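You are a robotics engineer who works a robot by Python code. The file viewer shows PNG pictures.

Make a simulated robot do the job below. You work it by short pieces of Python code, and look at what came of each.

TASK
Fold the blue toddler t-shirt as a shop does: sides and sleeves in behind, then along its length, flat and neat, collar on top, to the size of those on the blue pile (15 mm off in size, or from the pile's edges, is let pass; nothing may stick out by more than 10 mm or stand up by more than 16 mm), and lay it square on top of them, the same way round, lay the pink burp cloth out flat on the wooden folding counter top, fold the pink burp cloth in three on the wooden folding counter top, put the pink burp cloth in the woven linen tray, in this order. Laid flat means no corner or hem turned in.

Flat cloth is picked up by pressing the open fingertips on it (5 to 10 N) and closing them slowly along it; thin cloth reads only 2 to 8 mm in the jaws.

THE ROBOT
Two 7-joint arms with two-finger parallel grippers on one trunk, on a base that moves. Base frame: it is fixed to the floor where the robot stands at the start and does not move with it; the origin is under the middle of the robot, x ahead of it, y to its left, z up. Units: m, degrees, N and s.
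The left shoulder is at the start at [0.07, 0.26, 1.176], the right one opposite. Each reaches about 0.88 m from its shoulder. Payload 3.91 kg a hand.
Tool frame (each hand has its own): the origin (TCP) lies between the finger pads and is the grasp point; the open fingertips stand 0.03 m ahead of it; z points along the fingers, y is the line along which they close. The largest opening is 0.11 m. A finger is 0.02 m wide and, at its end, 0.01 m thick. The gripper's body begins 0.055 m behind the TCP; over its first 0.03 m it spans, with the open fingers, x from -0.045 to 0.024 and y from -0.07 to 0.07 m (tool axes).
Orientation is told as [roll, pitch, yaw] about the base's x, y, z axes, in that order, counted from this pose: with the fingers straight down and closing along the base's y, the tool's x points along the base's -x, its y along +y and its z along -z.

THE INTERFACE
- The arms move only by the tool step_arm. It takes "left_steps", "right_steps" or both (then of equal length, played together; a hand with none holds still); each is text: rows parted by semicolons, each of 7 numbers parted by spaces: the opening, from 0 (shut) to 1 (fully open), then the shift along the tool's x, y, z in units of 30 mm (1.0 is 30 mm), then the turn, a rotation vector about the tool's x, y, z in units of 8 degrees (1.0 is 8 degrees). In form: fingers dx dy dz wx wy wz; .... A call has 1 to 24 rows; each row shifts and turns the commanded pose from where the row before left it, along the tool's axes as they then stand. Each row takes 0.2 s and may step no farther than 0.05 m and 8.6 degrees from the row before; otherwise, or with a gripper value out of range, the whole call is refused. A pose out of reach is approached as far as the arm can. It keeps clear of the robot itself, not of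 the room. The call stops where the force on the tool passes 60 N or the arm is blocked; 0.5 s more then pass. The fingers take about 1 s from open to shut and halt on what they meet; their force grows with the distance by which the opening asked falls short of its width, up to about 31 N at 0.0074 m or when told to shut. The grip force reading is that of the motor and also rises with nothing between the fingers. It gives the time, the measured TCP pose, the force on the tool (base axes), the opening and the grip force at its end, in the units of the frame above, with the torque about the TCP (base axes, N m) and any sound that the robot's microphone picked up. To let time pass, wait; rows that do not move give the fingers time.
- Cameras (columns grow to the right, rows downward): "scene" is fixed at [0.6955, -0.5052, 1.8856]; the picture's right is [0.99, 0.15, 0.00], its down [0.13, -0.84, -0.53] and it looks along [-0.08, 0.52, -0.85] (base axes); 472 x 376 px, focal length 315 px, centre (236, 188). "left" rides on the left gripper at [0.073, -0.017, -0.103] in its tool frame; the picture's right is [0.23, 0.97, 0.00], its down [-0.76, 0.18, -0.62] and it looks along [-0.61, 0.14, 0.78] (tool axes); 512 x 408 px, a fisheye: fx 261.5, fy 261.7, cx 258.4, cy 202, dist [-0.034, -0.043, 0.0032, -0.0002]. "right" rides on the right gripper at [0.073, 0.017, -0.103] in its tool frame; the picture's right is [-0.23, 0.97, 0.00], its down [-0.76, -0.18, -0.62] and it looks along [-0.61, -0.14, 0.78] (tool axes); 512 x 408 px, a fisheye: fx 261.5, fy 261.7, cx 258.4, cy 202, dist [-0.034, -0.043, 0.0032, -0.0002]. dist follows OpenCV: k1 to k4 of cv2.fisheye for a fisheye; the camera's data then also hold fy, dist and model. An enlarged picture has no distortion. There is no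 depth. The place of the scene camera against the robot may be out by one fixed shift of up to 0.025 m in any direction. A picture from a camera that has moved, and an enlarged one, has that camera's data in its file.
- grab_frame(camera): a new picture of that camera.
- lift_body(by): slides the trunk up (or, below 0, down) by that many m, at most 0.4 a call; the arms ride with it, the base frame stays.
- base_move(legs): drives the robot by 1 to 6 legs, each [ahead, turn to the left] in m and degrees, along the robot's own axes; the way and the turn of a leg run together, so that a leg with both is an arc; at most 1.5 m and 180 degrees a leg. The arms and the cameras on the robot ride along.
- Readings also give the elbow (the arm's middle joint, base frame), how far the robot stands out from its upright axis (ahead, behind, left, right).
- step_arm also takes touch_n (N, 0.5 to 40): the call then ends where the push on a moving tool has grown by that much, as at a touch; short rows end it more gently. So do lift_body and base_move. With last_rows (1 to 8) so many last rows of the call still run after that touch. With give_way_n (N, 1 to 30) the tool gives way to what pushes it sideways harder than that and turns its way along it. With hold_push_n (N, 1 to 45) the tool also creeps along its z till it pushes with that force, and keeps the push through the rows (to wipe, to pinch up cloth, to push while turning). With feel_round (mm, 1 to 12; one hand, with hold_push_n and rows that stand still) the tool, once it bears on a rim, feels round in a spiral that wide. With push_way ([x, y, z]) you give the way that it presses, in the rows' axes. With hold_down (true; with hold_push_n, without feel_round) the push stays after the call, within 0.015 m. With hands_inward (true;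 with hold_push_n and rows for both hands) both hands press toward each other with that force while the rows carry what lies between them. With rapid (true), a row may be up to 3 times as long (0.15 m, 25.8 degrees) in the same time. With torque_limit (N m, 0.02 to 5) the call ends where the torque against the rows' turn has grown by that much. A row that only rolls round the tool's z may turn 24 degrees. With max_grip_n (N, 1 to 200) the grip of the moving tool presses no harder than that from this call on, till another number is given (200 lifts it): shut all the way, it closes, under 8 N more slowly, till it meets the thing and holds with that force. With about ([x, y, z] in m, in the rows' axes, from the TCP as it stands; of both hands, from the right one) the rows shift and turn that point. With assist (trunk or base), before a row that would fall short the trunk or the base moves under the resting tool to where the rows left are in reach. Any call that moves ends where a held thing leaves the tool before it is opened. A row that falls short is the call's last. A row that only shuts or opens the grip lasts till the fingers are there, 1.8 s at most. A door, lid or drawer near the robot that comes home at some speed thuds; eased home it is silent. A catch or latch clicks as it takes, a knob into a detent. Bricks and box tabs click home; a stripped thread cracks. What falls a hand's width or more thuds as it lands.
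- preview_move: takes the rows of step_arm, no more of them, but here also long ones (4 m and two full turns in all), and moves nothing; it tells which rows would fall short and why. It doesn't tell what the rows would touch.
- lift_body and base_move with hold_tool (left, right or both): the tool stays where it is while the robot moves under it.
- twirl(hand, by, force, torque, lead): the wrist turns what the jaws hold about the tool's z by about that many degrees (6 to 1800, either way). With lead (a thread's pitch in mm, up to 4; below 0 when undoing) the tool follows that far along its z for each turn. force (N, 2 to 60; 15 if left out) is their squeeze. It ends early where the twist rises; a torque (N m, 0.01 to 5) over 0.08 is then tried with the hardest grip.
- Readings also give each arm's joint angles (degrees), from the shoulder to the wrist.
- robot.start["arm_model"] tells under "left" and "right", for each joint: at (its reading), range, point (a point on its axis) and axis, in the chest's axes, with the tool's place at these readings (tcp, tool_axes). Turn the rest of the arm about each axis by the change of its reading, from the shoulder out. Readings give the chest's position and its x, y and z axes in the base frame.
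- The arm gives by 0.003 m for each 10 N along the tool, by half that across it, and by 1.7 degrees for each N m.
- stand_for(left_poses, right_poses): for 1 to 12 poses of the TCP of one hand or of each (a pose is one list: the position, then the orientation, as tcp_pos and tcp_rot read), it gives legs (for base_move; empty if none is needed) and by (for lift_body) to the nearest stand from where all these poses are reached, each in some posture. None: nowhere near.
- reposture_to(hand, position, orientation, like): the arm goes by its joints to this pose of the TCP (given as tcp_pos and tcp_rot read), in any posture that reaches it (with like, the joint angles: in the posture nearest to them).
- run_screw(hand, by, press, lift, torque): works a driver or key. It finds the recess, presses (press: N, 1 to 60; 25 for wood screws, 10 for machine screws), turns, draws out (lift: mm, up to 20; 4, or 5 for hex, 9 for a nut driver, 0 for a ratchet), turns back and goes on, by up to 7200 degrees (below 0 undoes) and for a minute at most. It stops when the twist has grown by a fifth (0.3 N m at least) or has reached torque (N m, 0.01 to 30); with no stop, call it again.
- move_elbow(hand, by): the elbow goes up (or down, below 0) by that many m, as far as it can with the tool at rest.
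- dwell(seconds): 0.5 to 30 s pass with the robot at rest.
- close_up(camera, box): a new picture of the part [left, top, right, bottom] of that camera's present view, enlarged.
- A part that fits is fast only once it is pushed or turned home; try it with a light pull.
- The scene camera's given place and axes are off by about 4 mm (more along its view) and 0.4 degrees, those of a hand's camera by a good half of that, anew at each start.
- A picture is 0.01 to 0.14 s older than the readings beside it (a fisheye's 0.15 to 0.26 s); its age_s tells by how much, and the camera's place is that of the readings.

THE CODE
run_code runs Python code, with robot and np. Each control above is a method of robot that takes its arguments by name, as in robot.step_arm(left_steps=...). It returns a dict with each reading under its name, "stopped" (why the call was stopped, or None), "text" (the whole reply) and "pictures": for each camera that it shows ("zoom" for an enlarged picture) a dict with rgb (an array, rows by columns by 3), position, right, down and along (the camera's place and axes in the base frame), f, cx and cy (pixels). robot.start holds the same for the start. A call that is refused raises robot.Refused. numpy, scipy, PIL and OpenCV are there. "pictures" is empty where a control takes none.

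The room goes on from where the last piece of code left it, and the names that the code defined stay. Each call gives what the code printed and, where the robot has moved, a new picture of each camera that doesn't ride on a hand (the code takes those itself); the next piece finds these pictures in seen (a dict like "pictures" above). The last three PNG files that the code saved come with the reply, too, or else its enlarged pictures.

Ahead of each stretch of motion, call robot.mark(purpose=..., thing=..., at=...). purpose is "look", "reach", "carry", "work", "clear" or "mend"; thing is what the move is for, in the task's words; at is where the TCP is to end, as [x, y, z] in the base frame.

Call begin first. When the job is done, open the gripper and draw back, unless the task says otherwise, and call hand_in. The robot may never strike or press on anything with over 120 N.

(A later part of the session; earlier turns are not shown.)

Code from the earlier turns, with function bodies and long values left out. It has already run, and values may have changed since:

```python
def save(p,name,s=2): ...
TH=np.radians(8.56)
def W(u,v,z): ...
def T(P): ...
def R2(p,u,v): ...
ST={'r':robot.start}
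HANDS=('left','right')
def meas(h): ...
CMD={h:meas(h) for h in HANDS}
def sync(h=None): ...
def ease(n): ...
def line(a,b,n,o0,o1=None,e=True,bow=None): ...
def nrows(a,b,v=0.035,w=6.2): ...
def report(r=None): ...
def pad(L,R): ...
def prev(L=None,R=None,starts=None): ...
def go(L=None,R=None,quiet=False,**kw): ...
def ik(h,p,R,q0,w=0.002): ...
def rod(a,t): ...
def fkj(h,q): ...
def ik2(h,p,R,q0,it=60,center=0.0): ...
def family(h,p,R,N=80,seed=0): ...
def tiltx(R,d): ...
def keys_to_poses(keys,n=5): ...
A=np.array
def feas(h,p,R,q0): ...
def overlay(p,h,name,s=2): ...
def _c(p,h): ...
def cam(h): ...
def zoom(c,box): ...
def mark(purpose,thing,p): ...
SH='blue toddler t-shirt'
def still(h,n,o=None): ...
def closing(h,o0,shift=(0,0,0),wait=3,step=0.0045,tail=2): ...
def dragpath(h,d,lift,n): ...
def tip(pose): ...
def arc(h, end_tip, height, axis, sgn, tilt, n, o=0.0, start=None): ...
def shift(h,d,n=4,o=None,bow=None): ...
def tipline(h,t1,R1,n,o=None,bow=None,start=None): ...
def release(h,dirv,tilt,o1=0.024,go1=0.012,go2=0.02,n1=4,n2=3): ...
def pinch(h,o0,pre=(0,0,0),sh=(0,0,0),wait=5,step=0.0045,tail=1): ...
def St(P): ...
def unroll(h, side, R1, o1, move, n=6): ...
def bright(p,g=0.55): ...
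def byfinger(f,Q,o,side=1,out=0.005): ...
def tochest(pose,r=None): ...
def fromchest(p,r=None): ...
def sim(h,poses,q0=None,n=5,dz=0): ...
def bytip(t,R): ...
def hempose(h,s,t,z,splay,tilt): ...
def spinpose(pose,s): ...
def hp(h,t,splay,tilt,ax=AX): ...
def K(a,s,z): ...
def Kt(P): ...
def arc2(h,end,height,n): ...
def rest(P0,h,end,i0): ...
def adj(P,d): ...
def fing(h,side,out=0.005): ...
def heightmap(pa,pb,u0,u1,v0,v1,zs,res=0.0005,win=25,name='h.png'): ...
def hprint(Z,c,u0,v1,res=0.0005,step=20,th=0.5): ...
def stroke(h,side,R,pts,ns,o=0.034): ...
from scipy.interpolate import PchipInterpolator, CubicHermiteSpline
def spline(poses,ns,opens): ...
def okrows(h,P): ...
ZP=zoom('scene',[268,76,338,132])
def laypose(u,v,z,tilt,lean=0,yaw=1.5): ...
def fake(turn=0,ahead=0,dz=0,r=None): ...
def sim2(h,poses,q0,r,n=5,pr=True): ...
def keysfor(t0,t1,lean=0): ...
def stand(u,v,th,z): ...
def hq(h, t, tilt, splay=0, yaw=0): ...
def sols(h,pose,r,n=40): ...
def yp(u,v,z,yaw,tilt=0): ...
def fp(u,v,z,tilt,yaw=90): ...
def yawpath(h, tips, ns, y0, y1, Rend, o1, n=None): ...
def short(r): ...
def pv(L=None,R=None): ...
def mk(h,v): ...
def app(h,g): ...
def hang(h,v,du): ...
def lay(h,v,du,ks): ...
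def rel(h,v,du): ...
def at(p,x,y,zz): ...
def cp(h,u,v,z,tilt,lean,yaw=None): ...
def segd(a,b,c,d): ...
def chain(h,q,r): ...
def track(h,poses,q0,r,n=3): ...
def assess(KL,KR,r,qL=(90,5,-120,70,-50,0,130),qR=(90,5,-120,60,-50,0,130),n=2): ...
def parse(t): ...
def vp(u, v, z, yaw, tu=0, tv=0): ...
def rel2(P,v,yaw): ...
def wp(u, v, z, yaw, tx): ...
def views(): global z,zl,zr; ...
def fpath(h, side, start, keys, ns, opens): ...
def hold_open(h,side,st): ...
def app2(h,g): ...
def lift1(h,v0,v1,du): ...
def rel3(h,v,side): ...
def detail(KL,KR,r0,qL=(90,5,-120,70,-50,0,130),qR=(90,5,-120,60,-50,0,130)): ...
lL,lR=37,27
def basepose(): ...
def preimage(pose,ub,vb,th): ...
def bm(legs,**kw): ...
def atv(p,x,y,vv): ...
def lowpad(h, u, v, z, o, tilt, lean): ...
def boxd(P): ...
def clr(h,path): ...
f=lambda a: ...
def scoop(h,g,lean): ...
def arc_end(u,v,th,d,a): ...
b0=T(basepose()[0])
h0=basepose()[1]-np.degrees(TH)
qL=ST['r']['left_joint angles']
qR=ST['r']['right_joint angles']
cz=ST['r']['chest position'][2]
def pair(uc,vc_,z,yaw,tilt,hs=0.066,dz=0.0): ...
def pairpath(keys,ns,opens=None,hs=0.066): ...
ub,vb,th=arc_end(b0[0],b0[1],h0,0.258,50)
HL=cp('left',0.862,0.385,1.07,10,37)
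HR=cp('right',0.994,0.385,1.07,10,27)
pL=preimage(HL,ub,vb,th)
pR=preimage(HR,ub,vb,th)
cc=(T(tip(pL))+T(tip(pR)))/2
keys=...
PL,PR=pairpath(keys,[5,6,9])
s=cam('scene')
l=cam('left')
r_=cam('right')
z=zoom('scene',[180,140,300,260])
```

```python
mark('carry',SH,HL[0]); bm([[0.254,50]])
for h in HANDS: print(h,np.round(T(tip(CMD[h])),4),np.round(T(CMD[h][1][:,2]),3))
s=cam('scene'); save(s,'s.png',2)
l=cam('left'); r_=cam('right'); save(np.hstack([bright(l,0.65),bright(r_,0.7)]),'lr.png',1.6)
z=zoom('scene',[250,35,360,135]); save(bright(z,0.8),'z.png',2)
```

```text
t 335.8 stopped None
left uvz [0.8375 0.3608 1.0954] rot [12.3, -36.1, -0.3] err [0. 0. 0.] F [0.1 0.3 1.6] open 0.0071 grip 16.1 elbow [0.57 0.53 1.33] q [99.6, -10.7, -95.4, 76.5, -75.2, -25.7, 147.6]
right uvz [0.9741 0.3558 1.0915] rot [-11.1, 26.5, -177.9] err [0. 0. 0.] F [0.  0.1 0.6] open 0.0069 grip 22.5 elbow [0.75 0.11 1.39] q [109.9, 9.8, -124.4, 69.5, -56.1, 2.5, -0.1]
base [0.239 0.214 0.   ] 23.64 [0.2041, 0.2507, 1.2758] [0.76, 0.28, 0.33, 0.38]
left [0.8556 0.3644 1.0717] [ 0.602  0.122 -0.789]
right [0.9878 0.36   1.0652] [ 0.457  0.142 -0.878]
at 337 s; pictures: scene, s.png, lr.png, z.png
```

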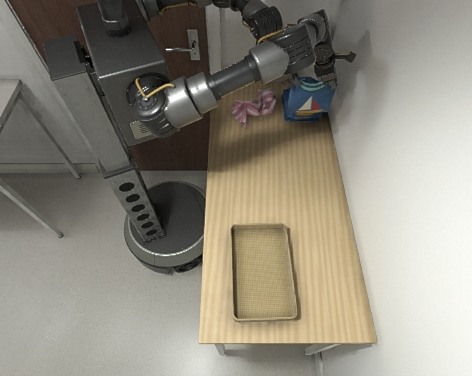

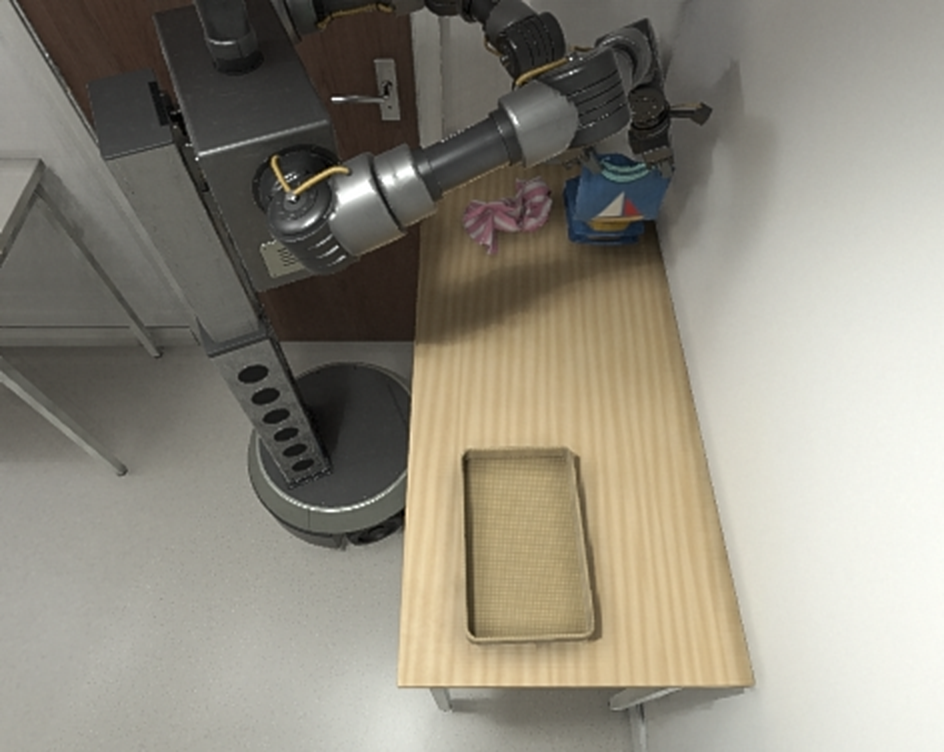

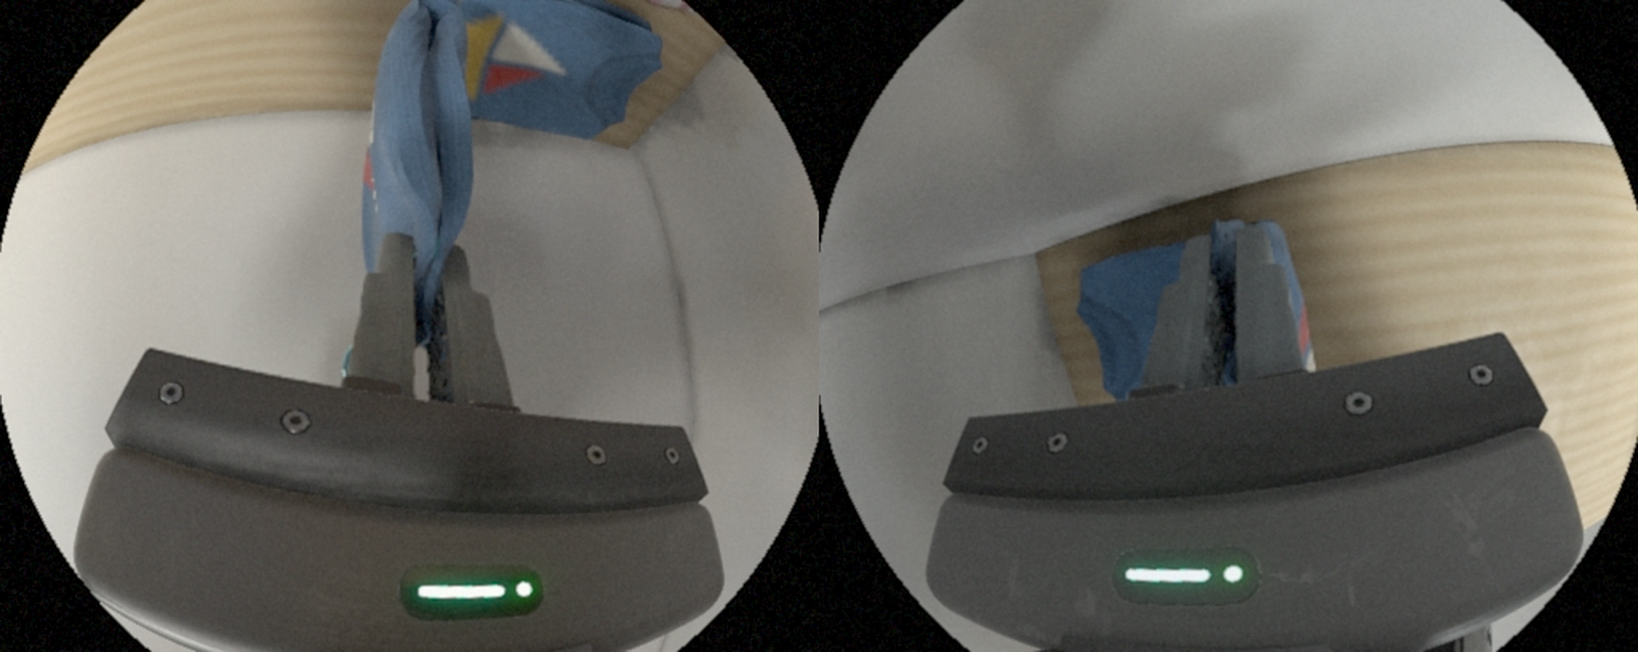

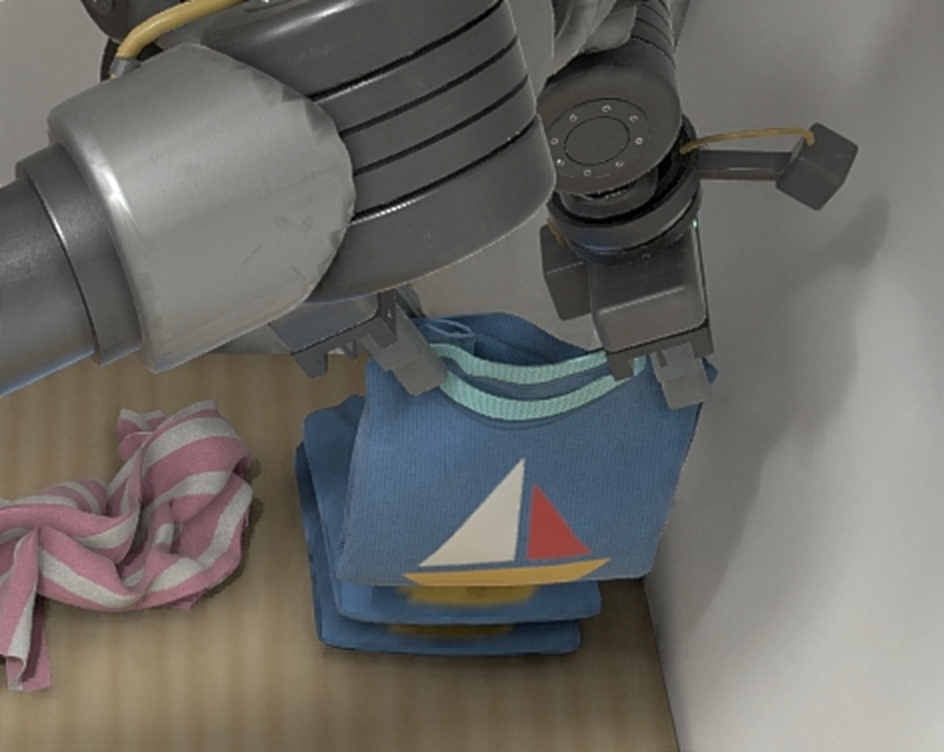

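```python
for nm,(x,y) in dict(noseL=(338,583),noseR=(650,577),sideL=(370,370),sideR=(712,375),midL=(352,480),midR=(678,480)).items():
    print(nm,[f(atv(z,x,y,v)) for v in (0.355,0.365,0.375)])
for nm,(x,y) in dict(pileL=(338,612),pileR=(601,612),pileFold=(470,622),pileLsh=(305,415)).items():
    print(nm,[f(at(z,x,y,zz)) for zz in (0.840,0.845,0.85)])
for nm,(x,y) in dict(lowL=(322,640),lowR=(580,648),lowFold=(450,654),lowLsh=(296,450)).items():
    print(nm,[f(at(z,x,y,zz)) for zz in (0.825,0.83,0.835)])
def atu(p,x,y,uu):
    o,d=R2(p,x,y); o=T(o); d=T(d); return np.round(o+d*(uu-o[0])/d[0],4)
zl=zoom('left',[190,0,350,160]); save(bright(zl,0.6),'zl.png',2)
qL=ST['r']['left_joint angles']; qR=ST['r']['right_joint angles']
bb=T(basepose()[0]); hh=basepose()[1]-np.degrees(TH)
for z_ in (1.24,1.21,1.18):
    r1=stand(bb[0],bb[1],hh,z_)
    FL=[CMD['left'],cp('left',0.862,0.40,1.01,12,37),cp('left',0.862,0.47,0.945,28,37),cp('left',0.862,0.545,0.882,38,37),cp('left',0.862,0.598,0.888,43,37)]
    FR=[CMD['right'],cp('right',0.994,0.40,1.01,12,27),cp('right',0.994,0.47,0.945,28,27),cp('right',0.994,0.541,0.882,38,27),cp('right',0.994,0.595,0.888,43,27)]
    detail(FL,FR,r1,qL,qR)
```

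```text
noseL [[0.8318, 0.355, 0.9307], [0.8341, 0.365, 0.9209], [0.8363, 0.375, 0.9111]]
noseR [[1.0053, 0.355, 0.9353], [1.0093, 0.365, 0.9255], [1.0133, 0.375, 0.9157]]
sideL [[0.8278, 0.355, 1.078], [0.8299, 0.365, 1.0696], [0.8321, 0.375, 1.0613]]
sideR [[1.0019, 0.355, 1.0748], [1.0059, 0.365, 1.0665], [1.0099, 0.375, 1.0581]]
midL [[0.829, 0.355, 1.0056], [0.8312, 0.365, 0.9965], [0.8334, 0.375, 0.9874]]
midR [[1.0026, 0.355, 1.0056], [1.0066, 0.365, 0.9965], [1.0106, 0.375, 0.9874]]
pileL [[0.85, 0.423, 0.84], [0.849, 0.418, 0.845], [0.848, 0.413, 0.85]]
pileR [[1.01, 0.423, 0.84], [1.008, 0.418, 0.845], [1.006, 0.413, 0.85]]
pileFold [[0.929, 0.415, 0.84], [0.928, 0.41, 0.845], [0.926, 0.405, 0.85]]
pileLsh [[0.844, 0.598, 0.84], [0.843, 0.592, 0.845], [0.842, 0.586, 0.85]]
lowL [[0.842, 0.414, 0.825], [0.841, 0.409, 0.83], [0.84, 0.405, 0.835]]
lowR [[0.998, 0.408, 0.825], [0.997, 0.403, 0.83], [0.995, 0.398, 0.835]]
lowFold [[0.919, 0.403, 0.825], [0.917, 0.398, 0.83], [0.916, 0.393, 0.835]]
lowLsh [[0.839, 0.582, 0.825], [0.838, 0.576, 0.83], [0.837, 0.571, 0.835]]
{'eL': 0.0, 'eR': 0.0167, 'mL': 11.0, 'mR': 0.0, 'd': 0.01, 'wall': 0.015}
left [ 110  -12 -104   78  -68  -14  152] 0.0 elbow [0.55 0.52 1.36] umax fing 0.865 vmax upper 0.586 zmin cam 1.109
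left [ 102   -9 -107   77  -67  -22  149] 0.0 elbow [0.56 0.54 1.31] umax fing 0.871 vmax upper 0.606 zmin cam 1.046
left [  94  -10 -114   73  -70  -34  141] 0.0 elbow [0.57 0.54 1.26] umax fing 0.871 vmax upper 0.606 zmin body 0.961
left [  84   -5 -114   67  -65  -47  127] 0.0 elbow [0.56 0.57 1.19] umax fing 0.871 vmax upper 0.637 zmin body 0.883
left [  82    1 -110   67  -63  -54  116] 0.0 elbow [0.55 0.61 1.18] umax fing 0.871 vmax upper 0.675 zmin body 0.881
right [ 111   10 -120   66  -62    4   -4] 0.0 elbow [0.75 0.11 1.36] umax cam 1.018 vmax body 0.432 zmin body 1.104
right [ 103    6 -118   57  -57    1   -8] 0.0 elbow [0.75 0.14 1.31] umax cam 1.025 vmax body 0.467 zmin body 1.046
right [  91    6 -110   53  -42   -7  -10] 0.0 elbow [0.76 0.14 1.24] umax cam 1.025 vmax body 0.51 zmin body 0.96
right [  78   -5 -107   28  -28   -1  -18] 0.0001 elbow [0.71 0.21 1.16] umax cam 1.024 vmax body 0.564 zmin body 0.882
right [  81  -14 -147   22   -8   12   24] 0.0167 elbow [0.69 0.24 1.16] umax cam 1.014 vmax body 0.598 zmin body 0.884
{'eL': 0.0001, 'eR': 0.006, 'mL': 11.0, 'mR': 0.0, 'd': 0.008, 'wall': 0.021}
left [ 114  -12 -105   78  -68  -10  152] 0.0 elbow [0.55 0.52 1.35] umax fing 0.865 vmax upper 0.582 zmin cam 1.109
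left [ 106   -9 -107   78  -67  -18  150] 0.0 elbow [0.56 0.54 1.31] umax fing 0.871 vmax upper 0.603 zmin cam 1.046
left [  99  -10 -115   75  -70  -29  144] 0.0001 elbow [0.57 0.54 1.26] umax fing 0.871 vmax upper 0.602 zmin body 0.961
left [  90   -6 -117   70  -68  -42  132] 0.0 elbow [0.56 0.57 1.19] umax fing 0.871 vmax upper 0.634 zmin body 0.883
left [  88    0 -114   70  -67  -48  124] 0.0 elbow [0.55 0.6  1.18] umax fing 0.871 vmax upper 0.669 zmin body 0.881
right [ 114    9 -120   65  -62    7   -4] 0.0 elbow [0.74 0.11 1.35] umax cam 1.018 vmax body 0.432 zmin body 1.104
right [ 106    5 -119   57  -59    4   -7] 0.0 elbow [0.74 0.14 1.3 ] umax cam 1.025 vmax body 0.467 zmin body 1.046
right [  94    6 -111   55  -43   -6   -7] 0.0 elbow [0.76 0.14 1.23] umax cam 1.025 vmax body 0.51 zmin body 0.96
right [  82   -3 -107   34  -30   -3  -15] 0.0 elbow [0.73 0.2  1.15] umax cam 1.025 vmax body 0.564 zmin body 0.882
right [  77  -19 -147    5  -11   22   21] 0.006 elbow [0.66 0.26 1.11] umax cam 1.021 vmax body 0.606 zmin body 0.881
{'eL': 0.0001, 'eR': 0.0002, 'mL': 11.0, 'mR': 6.0, 'd': 0.003, 'wall': 0.025}
left [ 118  -12 -105   77  -68   -6  152] 0.0 elbow [0.54 0.51 1.34] umax fing 0.865 vmax upper 0.577 zmin cam 1.109
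left [ 111   -9 -108   78  -67  -14  151] 0.0 elbow [0.55 0.53 1.3 ] umax fing 0.871 vmax upper 0.599 zmin cam 1.046
left [ 104  -11 -116   77  -70  -25  146] 0.0001 elbow [0.56 0.53 1.26] umax fing 0.871 vmax upper 0.598 zmin body 0.961
left [  95   -6 -120   73  -69  -38  136] 0.0 elbow [0.57 0.56 1.19] umax fing 0.871 vmax upper 0.629 zmin body 0.883
left [  93   -1 -118   73  -69  -43  129] 0.0 elbow [0.56 0.6  1.19] umax fing 0.871 vmax upper 0.663 zmin body 0.881
right [ 117    8 -122   63  -63   11   -5] 0.0 elbow [0.73 0.11 1.34] umax cam 1.018 vmax body 0.432 zmin body 1.104
right [ 110    5 -120   57  -60    7   -7] 0.0 elbow [0.74 0.14 1.29] umax cam 1.025 vmax body 0.467 zmin body 1.046
right [  98    7 -111   56  -45   -4   -6] 0.0 elbow [0.76 0.14 1.22] umax cam 1.025 vmax body 0.51 zmin body 0.96
right [  86   -1 -107   39  -32   -3  -12] 0.0 elbow [0.73 0.19 1.14] umax cam 1.025 vmax body 0.564 zmin body 0.882
right [  82  -17 -136   13  -17   18   12] 0.0002 elbow [0.67 0.26 1.11] umax cam 1.024 vmax body 0.61 zmin body 0.88
at 337 s; pictures: zl.png
```

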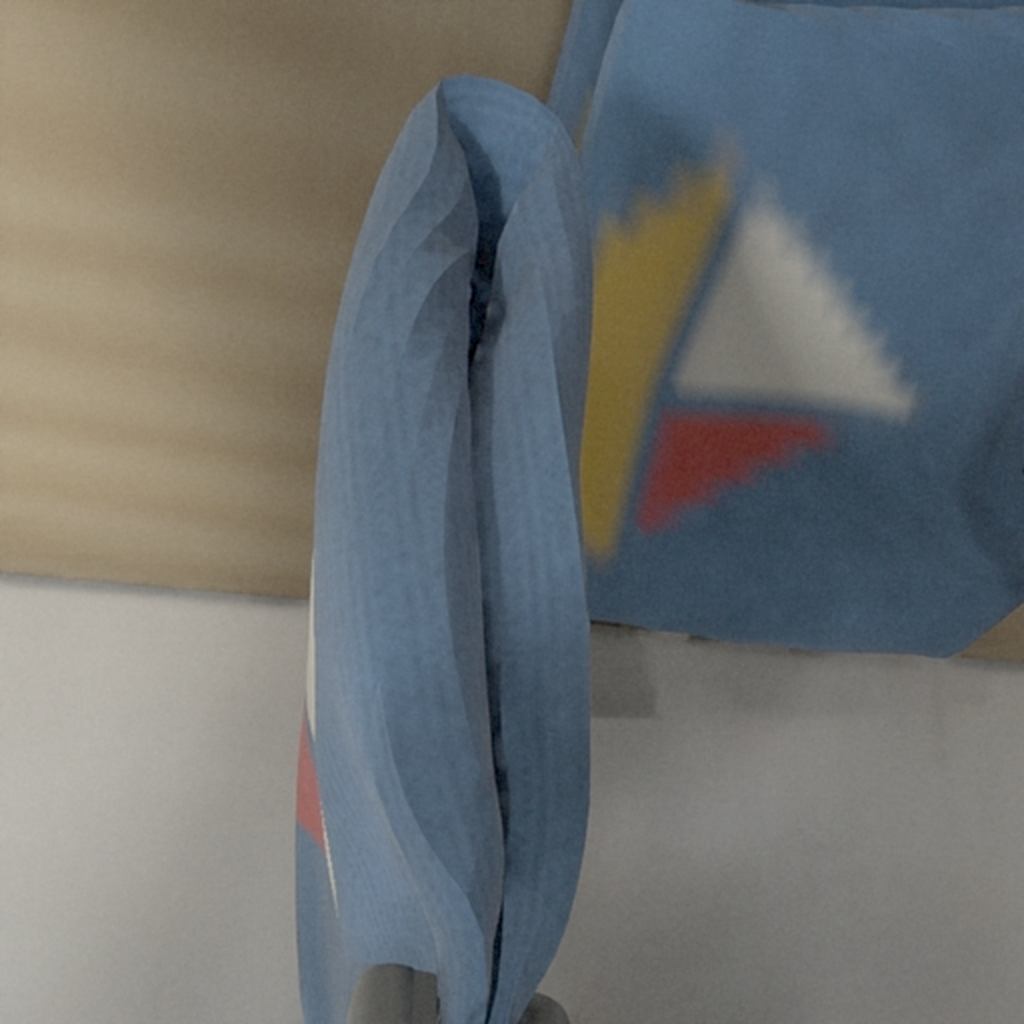

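```python
for nm,(x,y) in dict(nose1=(443,80),nose2=(490,78),nose3=(548,110),w1=(340,320),w2=(590,320)).items():
    print(nm,[f(atu(zl,x,y,u)) for u in (0.834,0.84)])
print(np.round(T(A(zl['position'])),3))
# compare against the earlier unobstructed look at the pile
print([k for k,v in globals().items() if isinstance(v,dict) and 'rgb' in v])
```

```text
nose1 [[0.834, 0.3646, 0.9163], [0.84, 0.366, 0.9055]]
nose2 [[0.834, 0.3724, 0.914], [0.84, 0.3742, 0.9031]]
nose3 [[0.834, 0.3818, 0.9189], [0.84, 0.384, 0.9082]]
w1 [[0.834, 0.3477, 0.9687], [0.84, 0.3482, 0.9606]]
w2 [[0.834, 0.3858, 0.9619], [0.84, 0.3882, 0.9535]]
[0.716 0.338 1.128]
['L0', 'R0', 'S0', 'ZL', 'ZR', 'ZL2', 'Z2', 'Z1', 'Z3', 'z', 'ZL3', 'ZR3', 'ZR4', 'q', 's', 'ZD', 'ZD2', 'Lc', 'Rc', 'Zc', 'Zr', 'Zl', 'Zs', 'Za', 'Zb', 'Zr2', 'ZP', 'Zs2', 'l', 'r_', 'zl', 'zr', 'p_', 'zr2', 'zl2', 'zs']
at 337 s; pictures: none, as the robot has not moved
```

```python
def cpath(h,keys,ns,opens,start=None,dz=0):
    lean=lL if h=='left' else lR
    K=[CMD[h] if start is None else start]+[cp(h,k[0],k[1],k[2]+dz,k[3],lean) for k in keys]
    return spline(K,ns,opens)
kL=[(0.861,0.400,1.016,10),(0.861,0.452,0.978,19),(0.861,0.502,0.932,29),(0.861,0.546,0.886,38),(0.861,0.598,0.889,43)]
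kR=[(0.993,0.399,1.004,10),(0.993,0.448,0.969,19),(0.993,0.495,0.927,29),(0.993,0.536,0.886,38),(0.993,0.588,0.889,43)]
for dz in (0.0,0.05,0.09):
    PL=cpath('left',kL,[3,3,3,3,4],[0]*6,dz=dz); PR=cpath('right',kR,[3,3,3,3,4],[0]*6,dz=dz)
    print(dz,pv(PL,PR))
```

```text
0.0 right hand would fall short: row 14, 15, 16 (row 14: joint 3 at its end (1 is at the shoulder); short by 0.005 m and 0.0 degrees; 
0.05 OK
0.09 OK
at 337 s; pictures: scene
```

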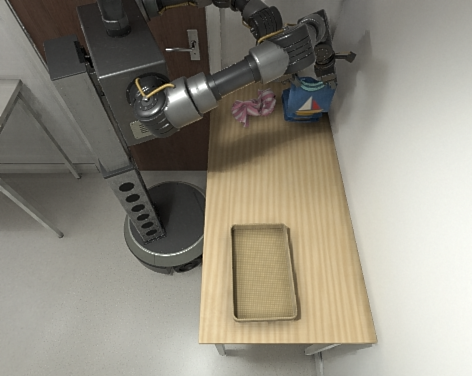

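```python
tL=cp('left',0.861,0.400,1.016,10,lL); tR=cp('right',0.993,0.399,1.004,10,lR)
mark('carry',SH,tL[0])
r=robot.lift_body(by=-0.048); ST['r']=r; sync(); print(r['chest position'])
PL=line(CMD['left'],tL,4,0,bow=W(0,0,0.003)); PR=line(CMD['right'],tR,4,0,bow=W(0,0,0.003))
print(pv(PL,PR)); go(PL,PR)
for h in HANDS: print(h,np.round(T(tip(meas(h))),4))
z=zoom('scene',[262,50,352,130]); save(bright(z,0.75),'z.png',2)
zl=zoom('left',[170,0,370,200]); save(bright(zl,0.55),'zl.png',2)
```

```text
[0.2034, 0.2497, 1.2284]
OK
t 339.2 stopped None
left uvz [0.8433 0.3966 1.0387] rot [12.4, -36.5, 1.1] err [ 0.4  0.8 -0.9] F [0.2 0.2 1.1] open 0.0071 grip 15.8 elbow [0.57 0.56 1.28] q [98.2, -6.4, -96.1, 77.7, -73.5, -27.2, 145.5]
right uvz [0.9794 0.3946 1.0295] rot [-11.1, 26.8, -176.6] err [ 0.1  0.3 -0.8] F [-0.4 -0.   0.5] open 0.0069 grip 22.4 elbow [0.74 0.16 1.32] q [106.5, 3.4, -125.2, 59.3, -54.8, 5.2, -3.0]
left [0.8614 0.4007 1.0151]
right [0.9932 0.3992 1.0032]
at 340 s; pictures: scene, z.png, zl.png
```

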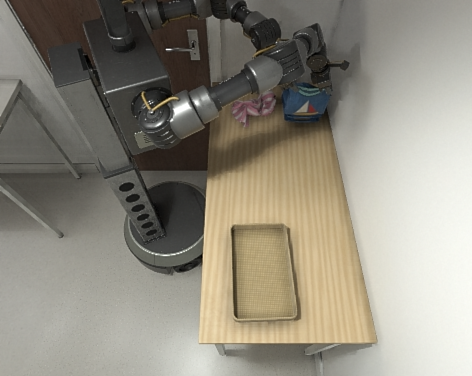

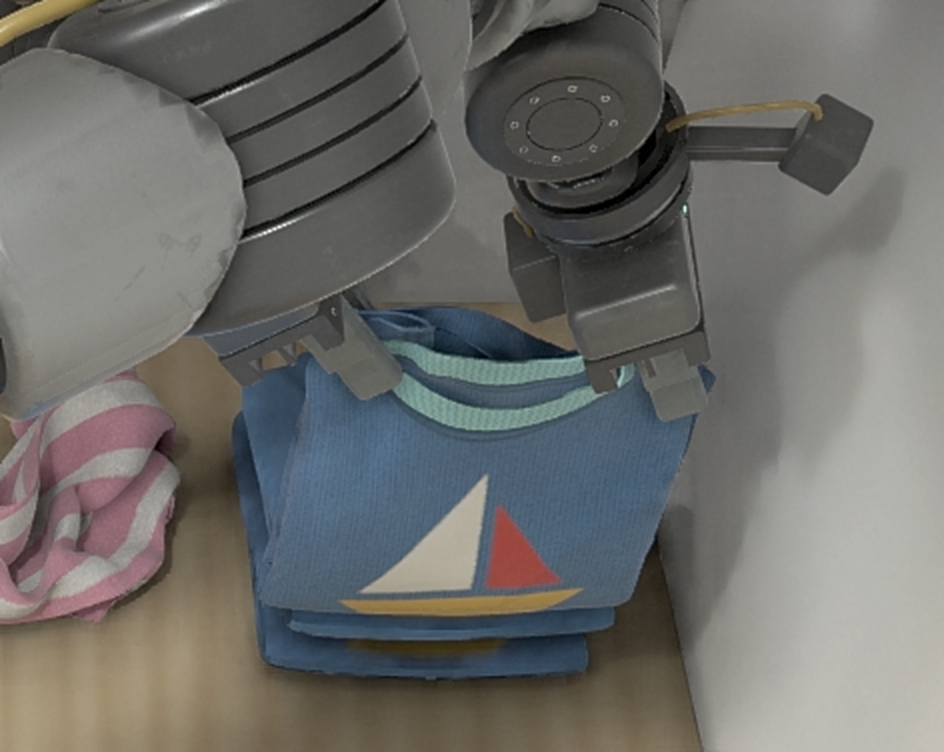

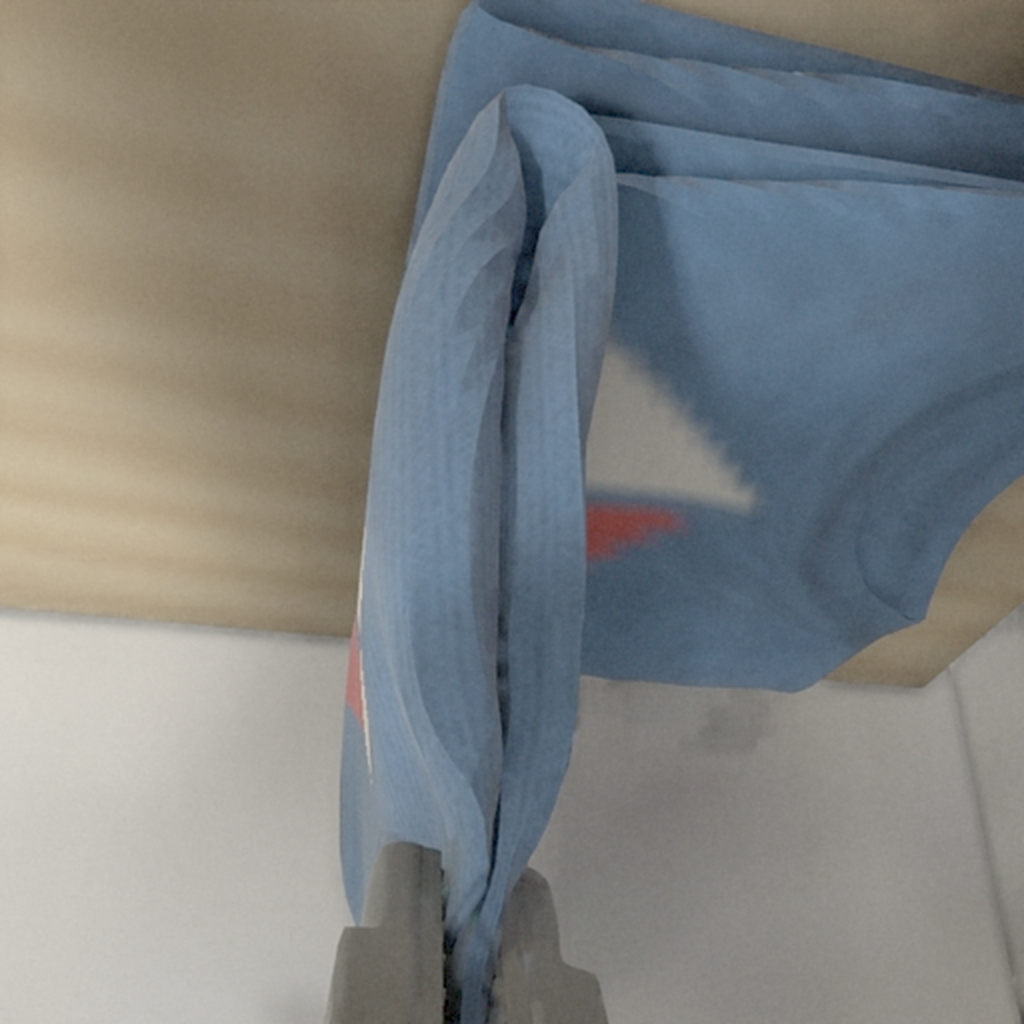

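```python
for nm,(x,y) in dict(nose1=(503,90),nose2=(540,86),nose3=(598,120)).items():
    print(nm,[f(atu(zl,x,y,u)) for u in (0.836,0.840)])
for nm,(x,y) in dict(lowfold=(470,15),lowfold2=(440,100),topedge=(620,176),topedge2=(1000,190),top2=(600,115),low1=(700,60),low2=(700,22),collar=(920,620),sh=(805,690)).items():
    print(nm,[f(at(zl,x,y,zz)) for zz in (0.825,0.835,0.845,0.853)])
for nm,(x,y) in dict(noseL=(263,604),noseR=(630,600)).items():
    print(nm,[f(atv(z,x,y,v)) for v in (0.40,0.407,0.415)])
for nm,(x,y) in dict(pileL=(290,625),pileR=(614,622),pileFold=(450,638)).items():
    print(nm,[f(at(z,x,y,zz)) for zz in (0.840,0.845,0.85)])
save(bright(ZP,0.7),'zp.png',2)
```

```text
nose1 [[0.836, 0.4113, 0.8582], [0.84, 0.4127, 0.8508]]
nose2 [[0.836, 0.4188, 0.8549], [0.84, 0.4205, 0.8474]]
nose3 [[0.836, 0.4302, 0.8608], [0.84, 0.4323, 0.8534]]
lowfold [[0.843, 0.408, 0.825], [0.838, 0.406, 0.835], [0.833, 0.405, 0.845], [0.829, 0.404, 0.853]]
lowfold2 [[0.858, 0.404, 0.825], [0.852, 0.403, 0.835], [0.847, 0.401, 0.845], [0.842, 0.4, 0.853]]
topedge [[0.865, 0.449, 0.825], [0.859, 0.446, 0.835], [0.853, 0.443, 0.845], [0.848, 0.44, 0.853]]
topedge2 [[0.852, 0.543, 0.825], [0.847, 0.536, 0.835], [0.842, 0.529, 0.845], [0.837, 0.524, 0.853]]
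top2 [[0.854, 0.44, 0.825], [0.849, 0.438, 0.835], [0.844, 0.435, 0.845], [0.839, 0.432, 0.853]]
low1 [[0.842, 0.458, 0.825], [0.837, 0.455, 0.835], [0.832, 0.451, 0.845], [0.828, 0.449, 0.853]]
low2 [[0.836, 0.456, 0.825], [0.832, 0.452, 0.835], [0.827, 0.449, 0.845], [0.823, 0.446, 0.853]]
collar [[0.993, 0.635, 0.825], [0.982, 0.624, 0.835], [0.971, 0.613, 0.845], [0.962, 0.605, 0.853]]
sh [[1.044, 0.614, 0.825], [1.031, 0.605, 0.835], [1.018, 0.595, 0.845], [1.007, 0.587, 0.853]]
noseL [[0.8326, 0.4, 0.876], [0.8341, 0.407, 0.869], [0.8358, 0.415, 0.8611]]
noseR [[1.005, 0.4, 0.8786], [1.0077, 0.407, 0.8716], [1.0107, 0.415, 0.8637]]
pileL [[0.852, 0.422, 0.84], [0.851, 0.417, 0.845], [0.85, 0.412, 0.85]]
pileR [[1.01, 0.424, 0.84], [1.008, 0.419, 0.845], [1.006, 0.414, 0.85]]
pileFold [[0.929, 0.413, 0.84], [0.927, 0.409, 0.845], [0.926, 0.404, 0.85]]
at 340 s; pictures: zp.png
```

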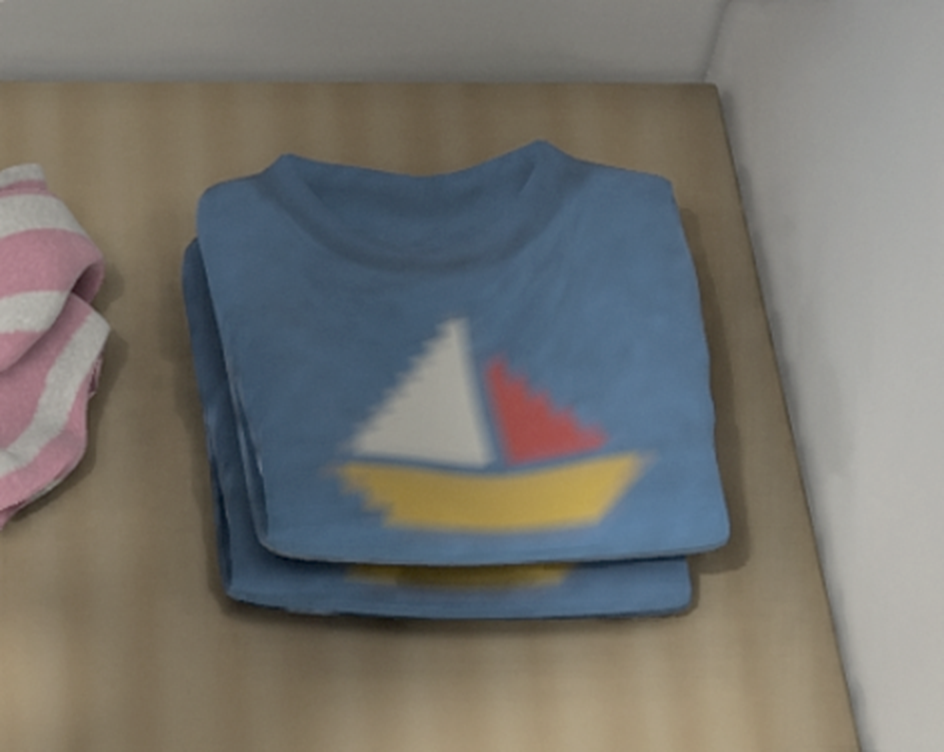

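```python
z=zoom('scene',[275,85,335,130]); save(bright(z,0.7),'z.png',2)
zl=zoom('left',[170,0,370,200]); save(bright(zl,0.55),'zl.png',2)
```

```text
at 340 s; pictures: z.png, zl.png
```

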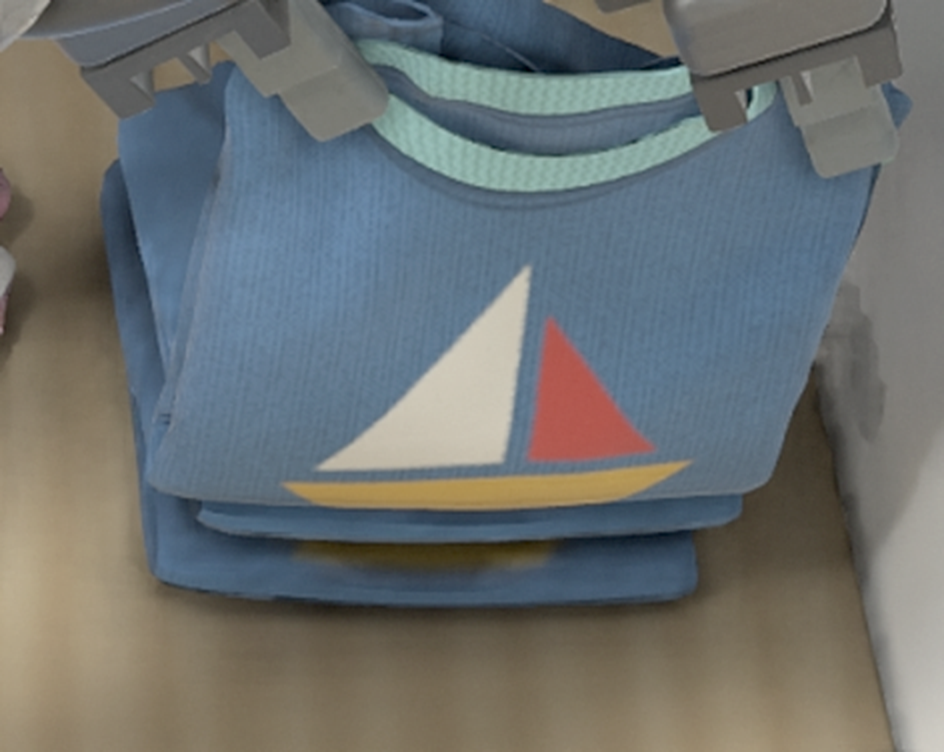

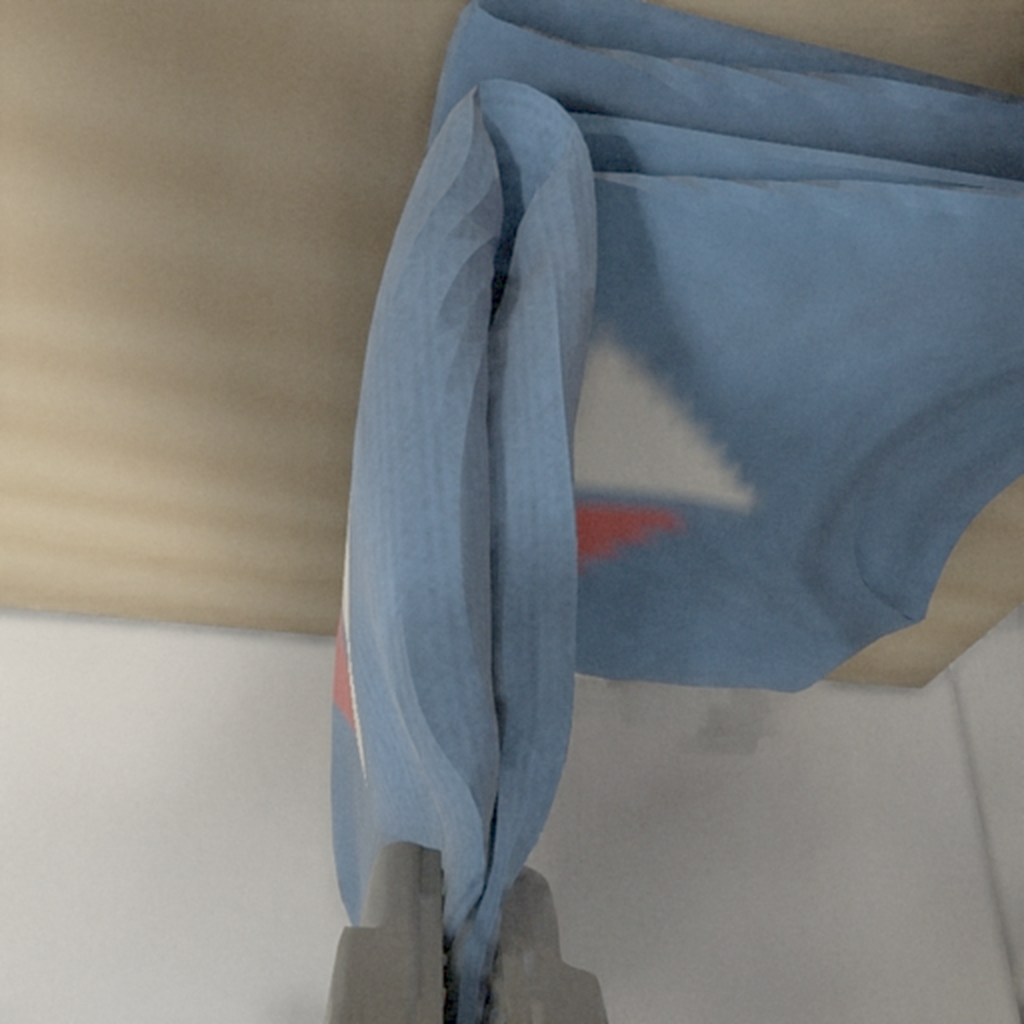

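```python
kL=[(0.863,0.400,1.007,11),(0.863,0.466,0.980,20),(0.863,0.514,0.932,29),(0.863,0.543,0.889,36)]
kR=[(0.995,0.399,0.995,11),(0.995,0.460,0.970,20),(0.995,0.504,0.927,29),(0.995,0.531,0.889,36)]
PL=cpath('left',kL,[3,4,4,4],[0]*5); PR=cpath('right',kR,[3,4,4,4],[0]*5)
print(okrows('left',PL),pv(PL,PR))
print(np.round([T(tip(p)) for p in PL],3))
detail([CMD['left']]+[cp('left',*k,lL) for k in kL],[CMD['right']]+[cp('right',*k,lR) for k in kR],ST['r'],ST['r']['left_joint angles'],ST['r']['right_joint angles'])
```

```text
(np.float64(0.022), np.float64(2.25)) OK
[[0.862 0.4   1.014]
 [0.863 0.4   1.011]
 [0.863 0.4   1.007]
 [0.863 0.408 1.002]
 [0.863 0.427 0.996]
 [0.863 0.448 0.988]
 [0.863 0.466 0.98 ]
 [0.863 0.48  0.97 ]
 [0.863 0.492 0.957]
 [0.863 0.504 0.944]
 [0.863 0.514 0.932]
 [0.863 0.523 0.92 ]
 [0.863 0.531 0.907]
 [0.863 0.538 0.896]
 [0.863 0.543 0.889]]
{'eL': 0.0, 'eR': 0.0, 'mL': 14.0, 'mR': 22.0, 'd': 0.03, 'wall': 0.025}
left [ 104   -8 -105   79  -67  -21  150] 0.0 elbow [0.56 0.55 1.31] umax fing 0.87 vmax upper 0.618 zmin cam 1.053
left [ 103   -9 -106   78  -67  -22  150] 0.0 elbow [0.57 0.55 1.3 ] umax fing 0.872 vmax upper 0.613 zmin cam 1.044
left [ 101   -6 -111   79  -67  -26  145] 0.0 elbow [0.56 0.57 1.29] umax fing 0.872 vmax upper 0.633 zmin body 1.008
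left [  95   -5 -115   76  -67  -35  139] 0.0 elbow [0.57 0.58 1.25] umax fing 0.872 vmax upper 0.641 zmin body 0.947
left [  88   -4 -115   70  -67  -44  131] 0.0 elbow [0.57 0.58 1.2 ] umax fing 0.872 vmax upper 0.644 zmin body 0.893
right [ 104    5 -118   57  -60    1   -8] 0.0 elbow [0.75 0.15 1.31] umax cam 1.023 vmax body 0.47 zmin body 1.043
right [ 102    6 -116   57  -59   -1   -9] 0.0 elbow [0.75 0.14 1.3 ] umax cam 1.025 vmax body 0.468 zmin body 1.032
right [  96    2 -111   50  -52   -3  -10] 0.0 elbow [0.75 0.17 1.26] umax cam 1.025 vmax body 0.514 zmin body 0.996
right [  88    1 -107   43  -42   -6  -14] 0.0 elbow [0.74 0.18 1.21] umax cam 1.025 vmax body 0.543 zmin body 0.941
right [  81   -1 -103   37  -32   -6  -19] 0.0 elbow [0.73 0.19 1.16] umax cam 1.025 vmax body 0.558 zmin body 0.892
at 340 s; pictures: scene
```

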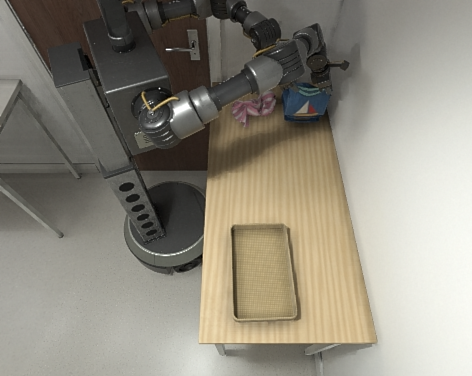

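```python
mark('carry',SH,PL[-1][0]); go(PL,PR)
z=zoom('scene',[262,50,352,130]); save(bright(z,0.7),'z.png',2)
zl=zoom('left',[60,0,400,300]); save(bright(zl,0.55),'zl.png',2)
zr=zoom('right',[120,20,460,320]); save(bright(zr,0.55),'zr.png',2)
```

```text
t 343.5 stopped None
left uvz [0.8455 0.5287 0.908 ] rot [42.4, -29.1, -15.1] err [ 0.6 -0.2 -0.4] F [0.9 0.4 2.8] open 0.0071 grip 16.5 elbow [0.57 0.57 1.2 ] q [88.4, -5.4, -117.1, 70.0, -66.4, -42.3, 132.7]
right uvz [0.9817 0.5155 0.9107] rot [-39.2, 21.6, 171.8] err [0.3 0.2 0.1] F [-0.8 -0.4  1.1] open 0.0069 grip 22.9 elbow [0.73 0.2  1.18] q [84.8, -2.7, -119.4, 38.6, -26.5, -0.2, -4.1]
at 344 s; pictures: scene, z.png, zl.png, zr.png
```

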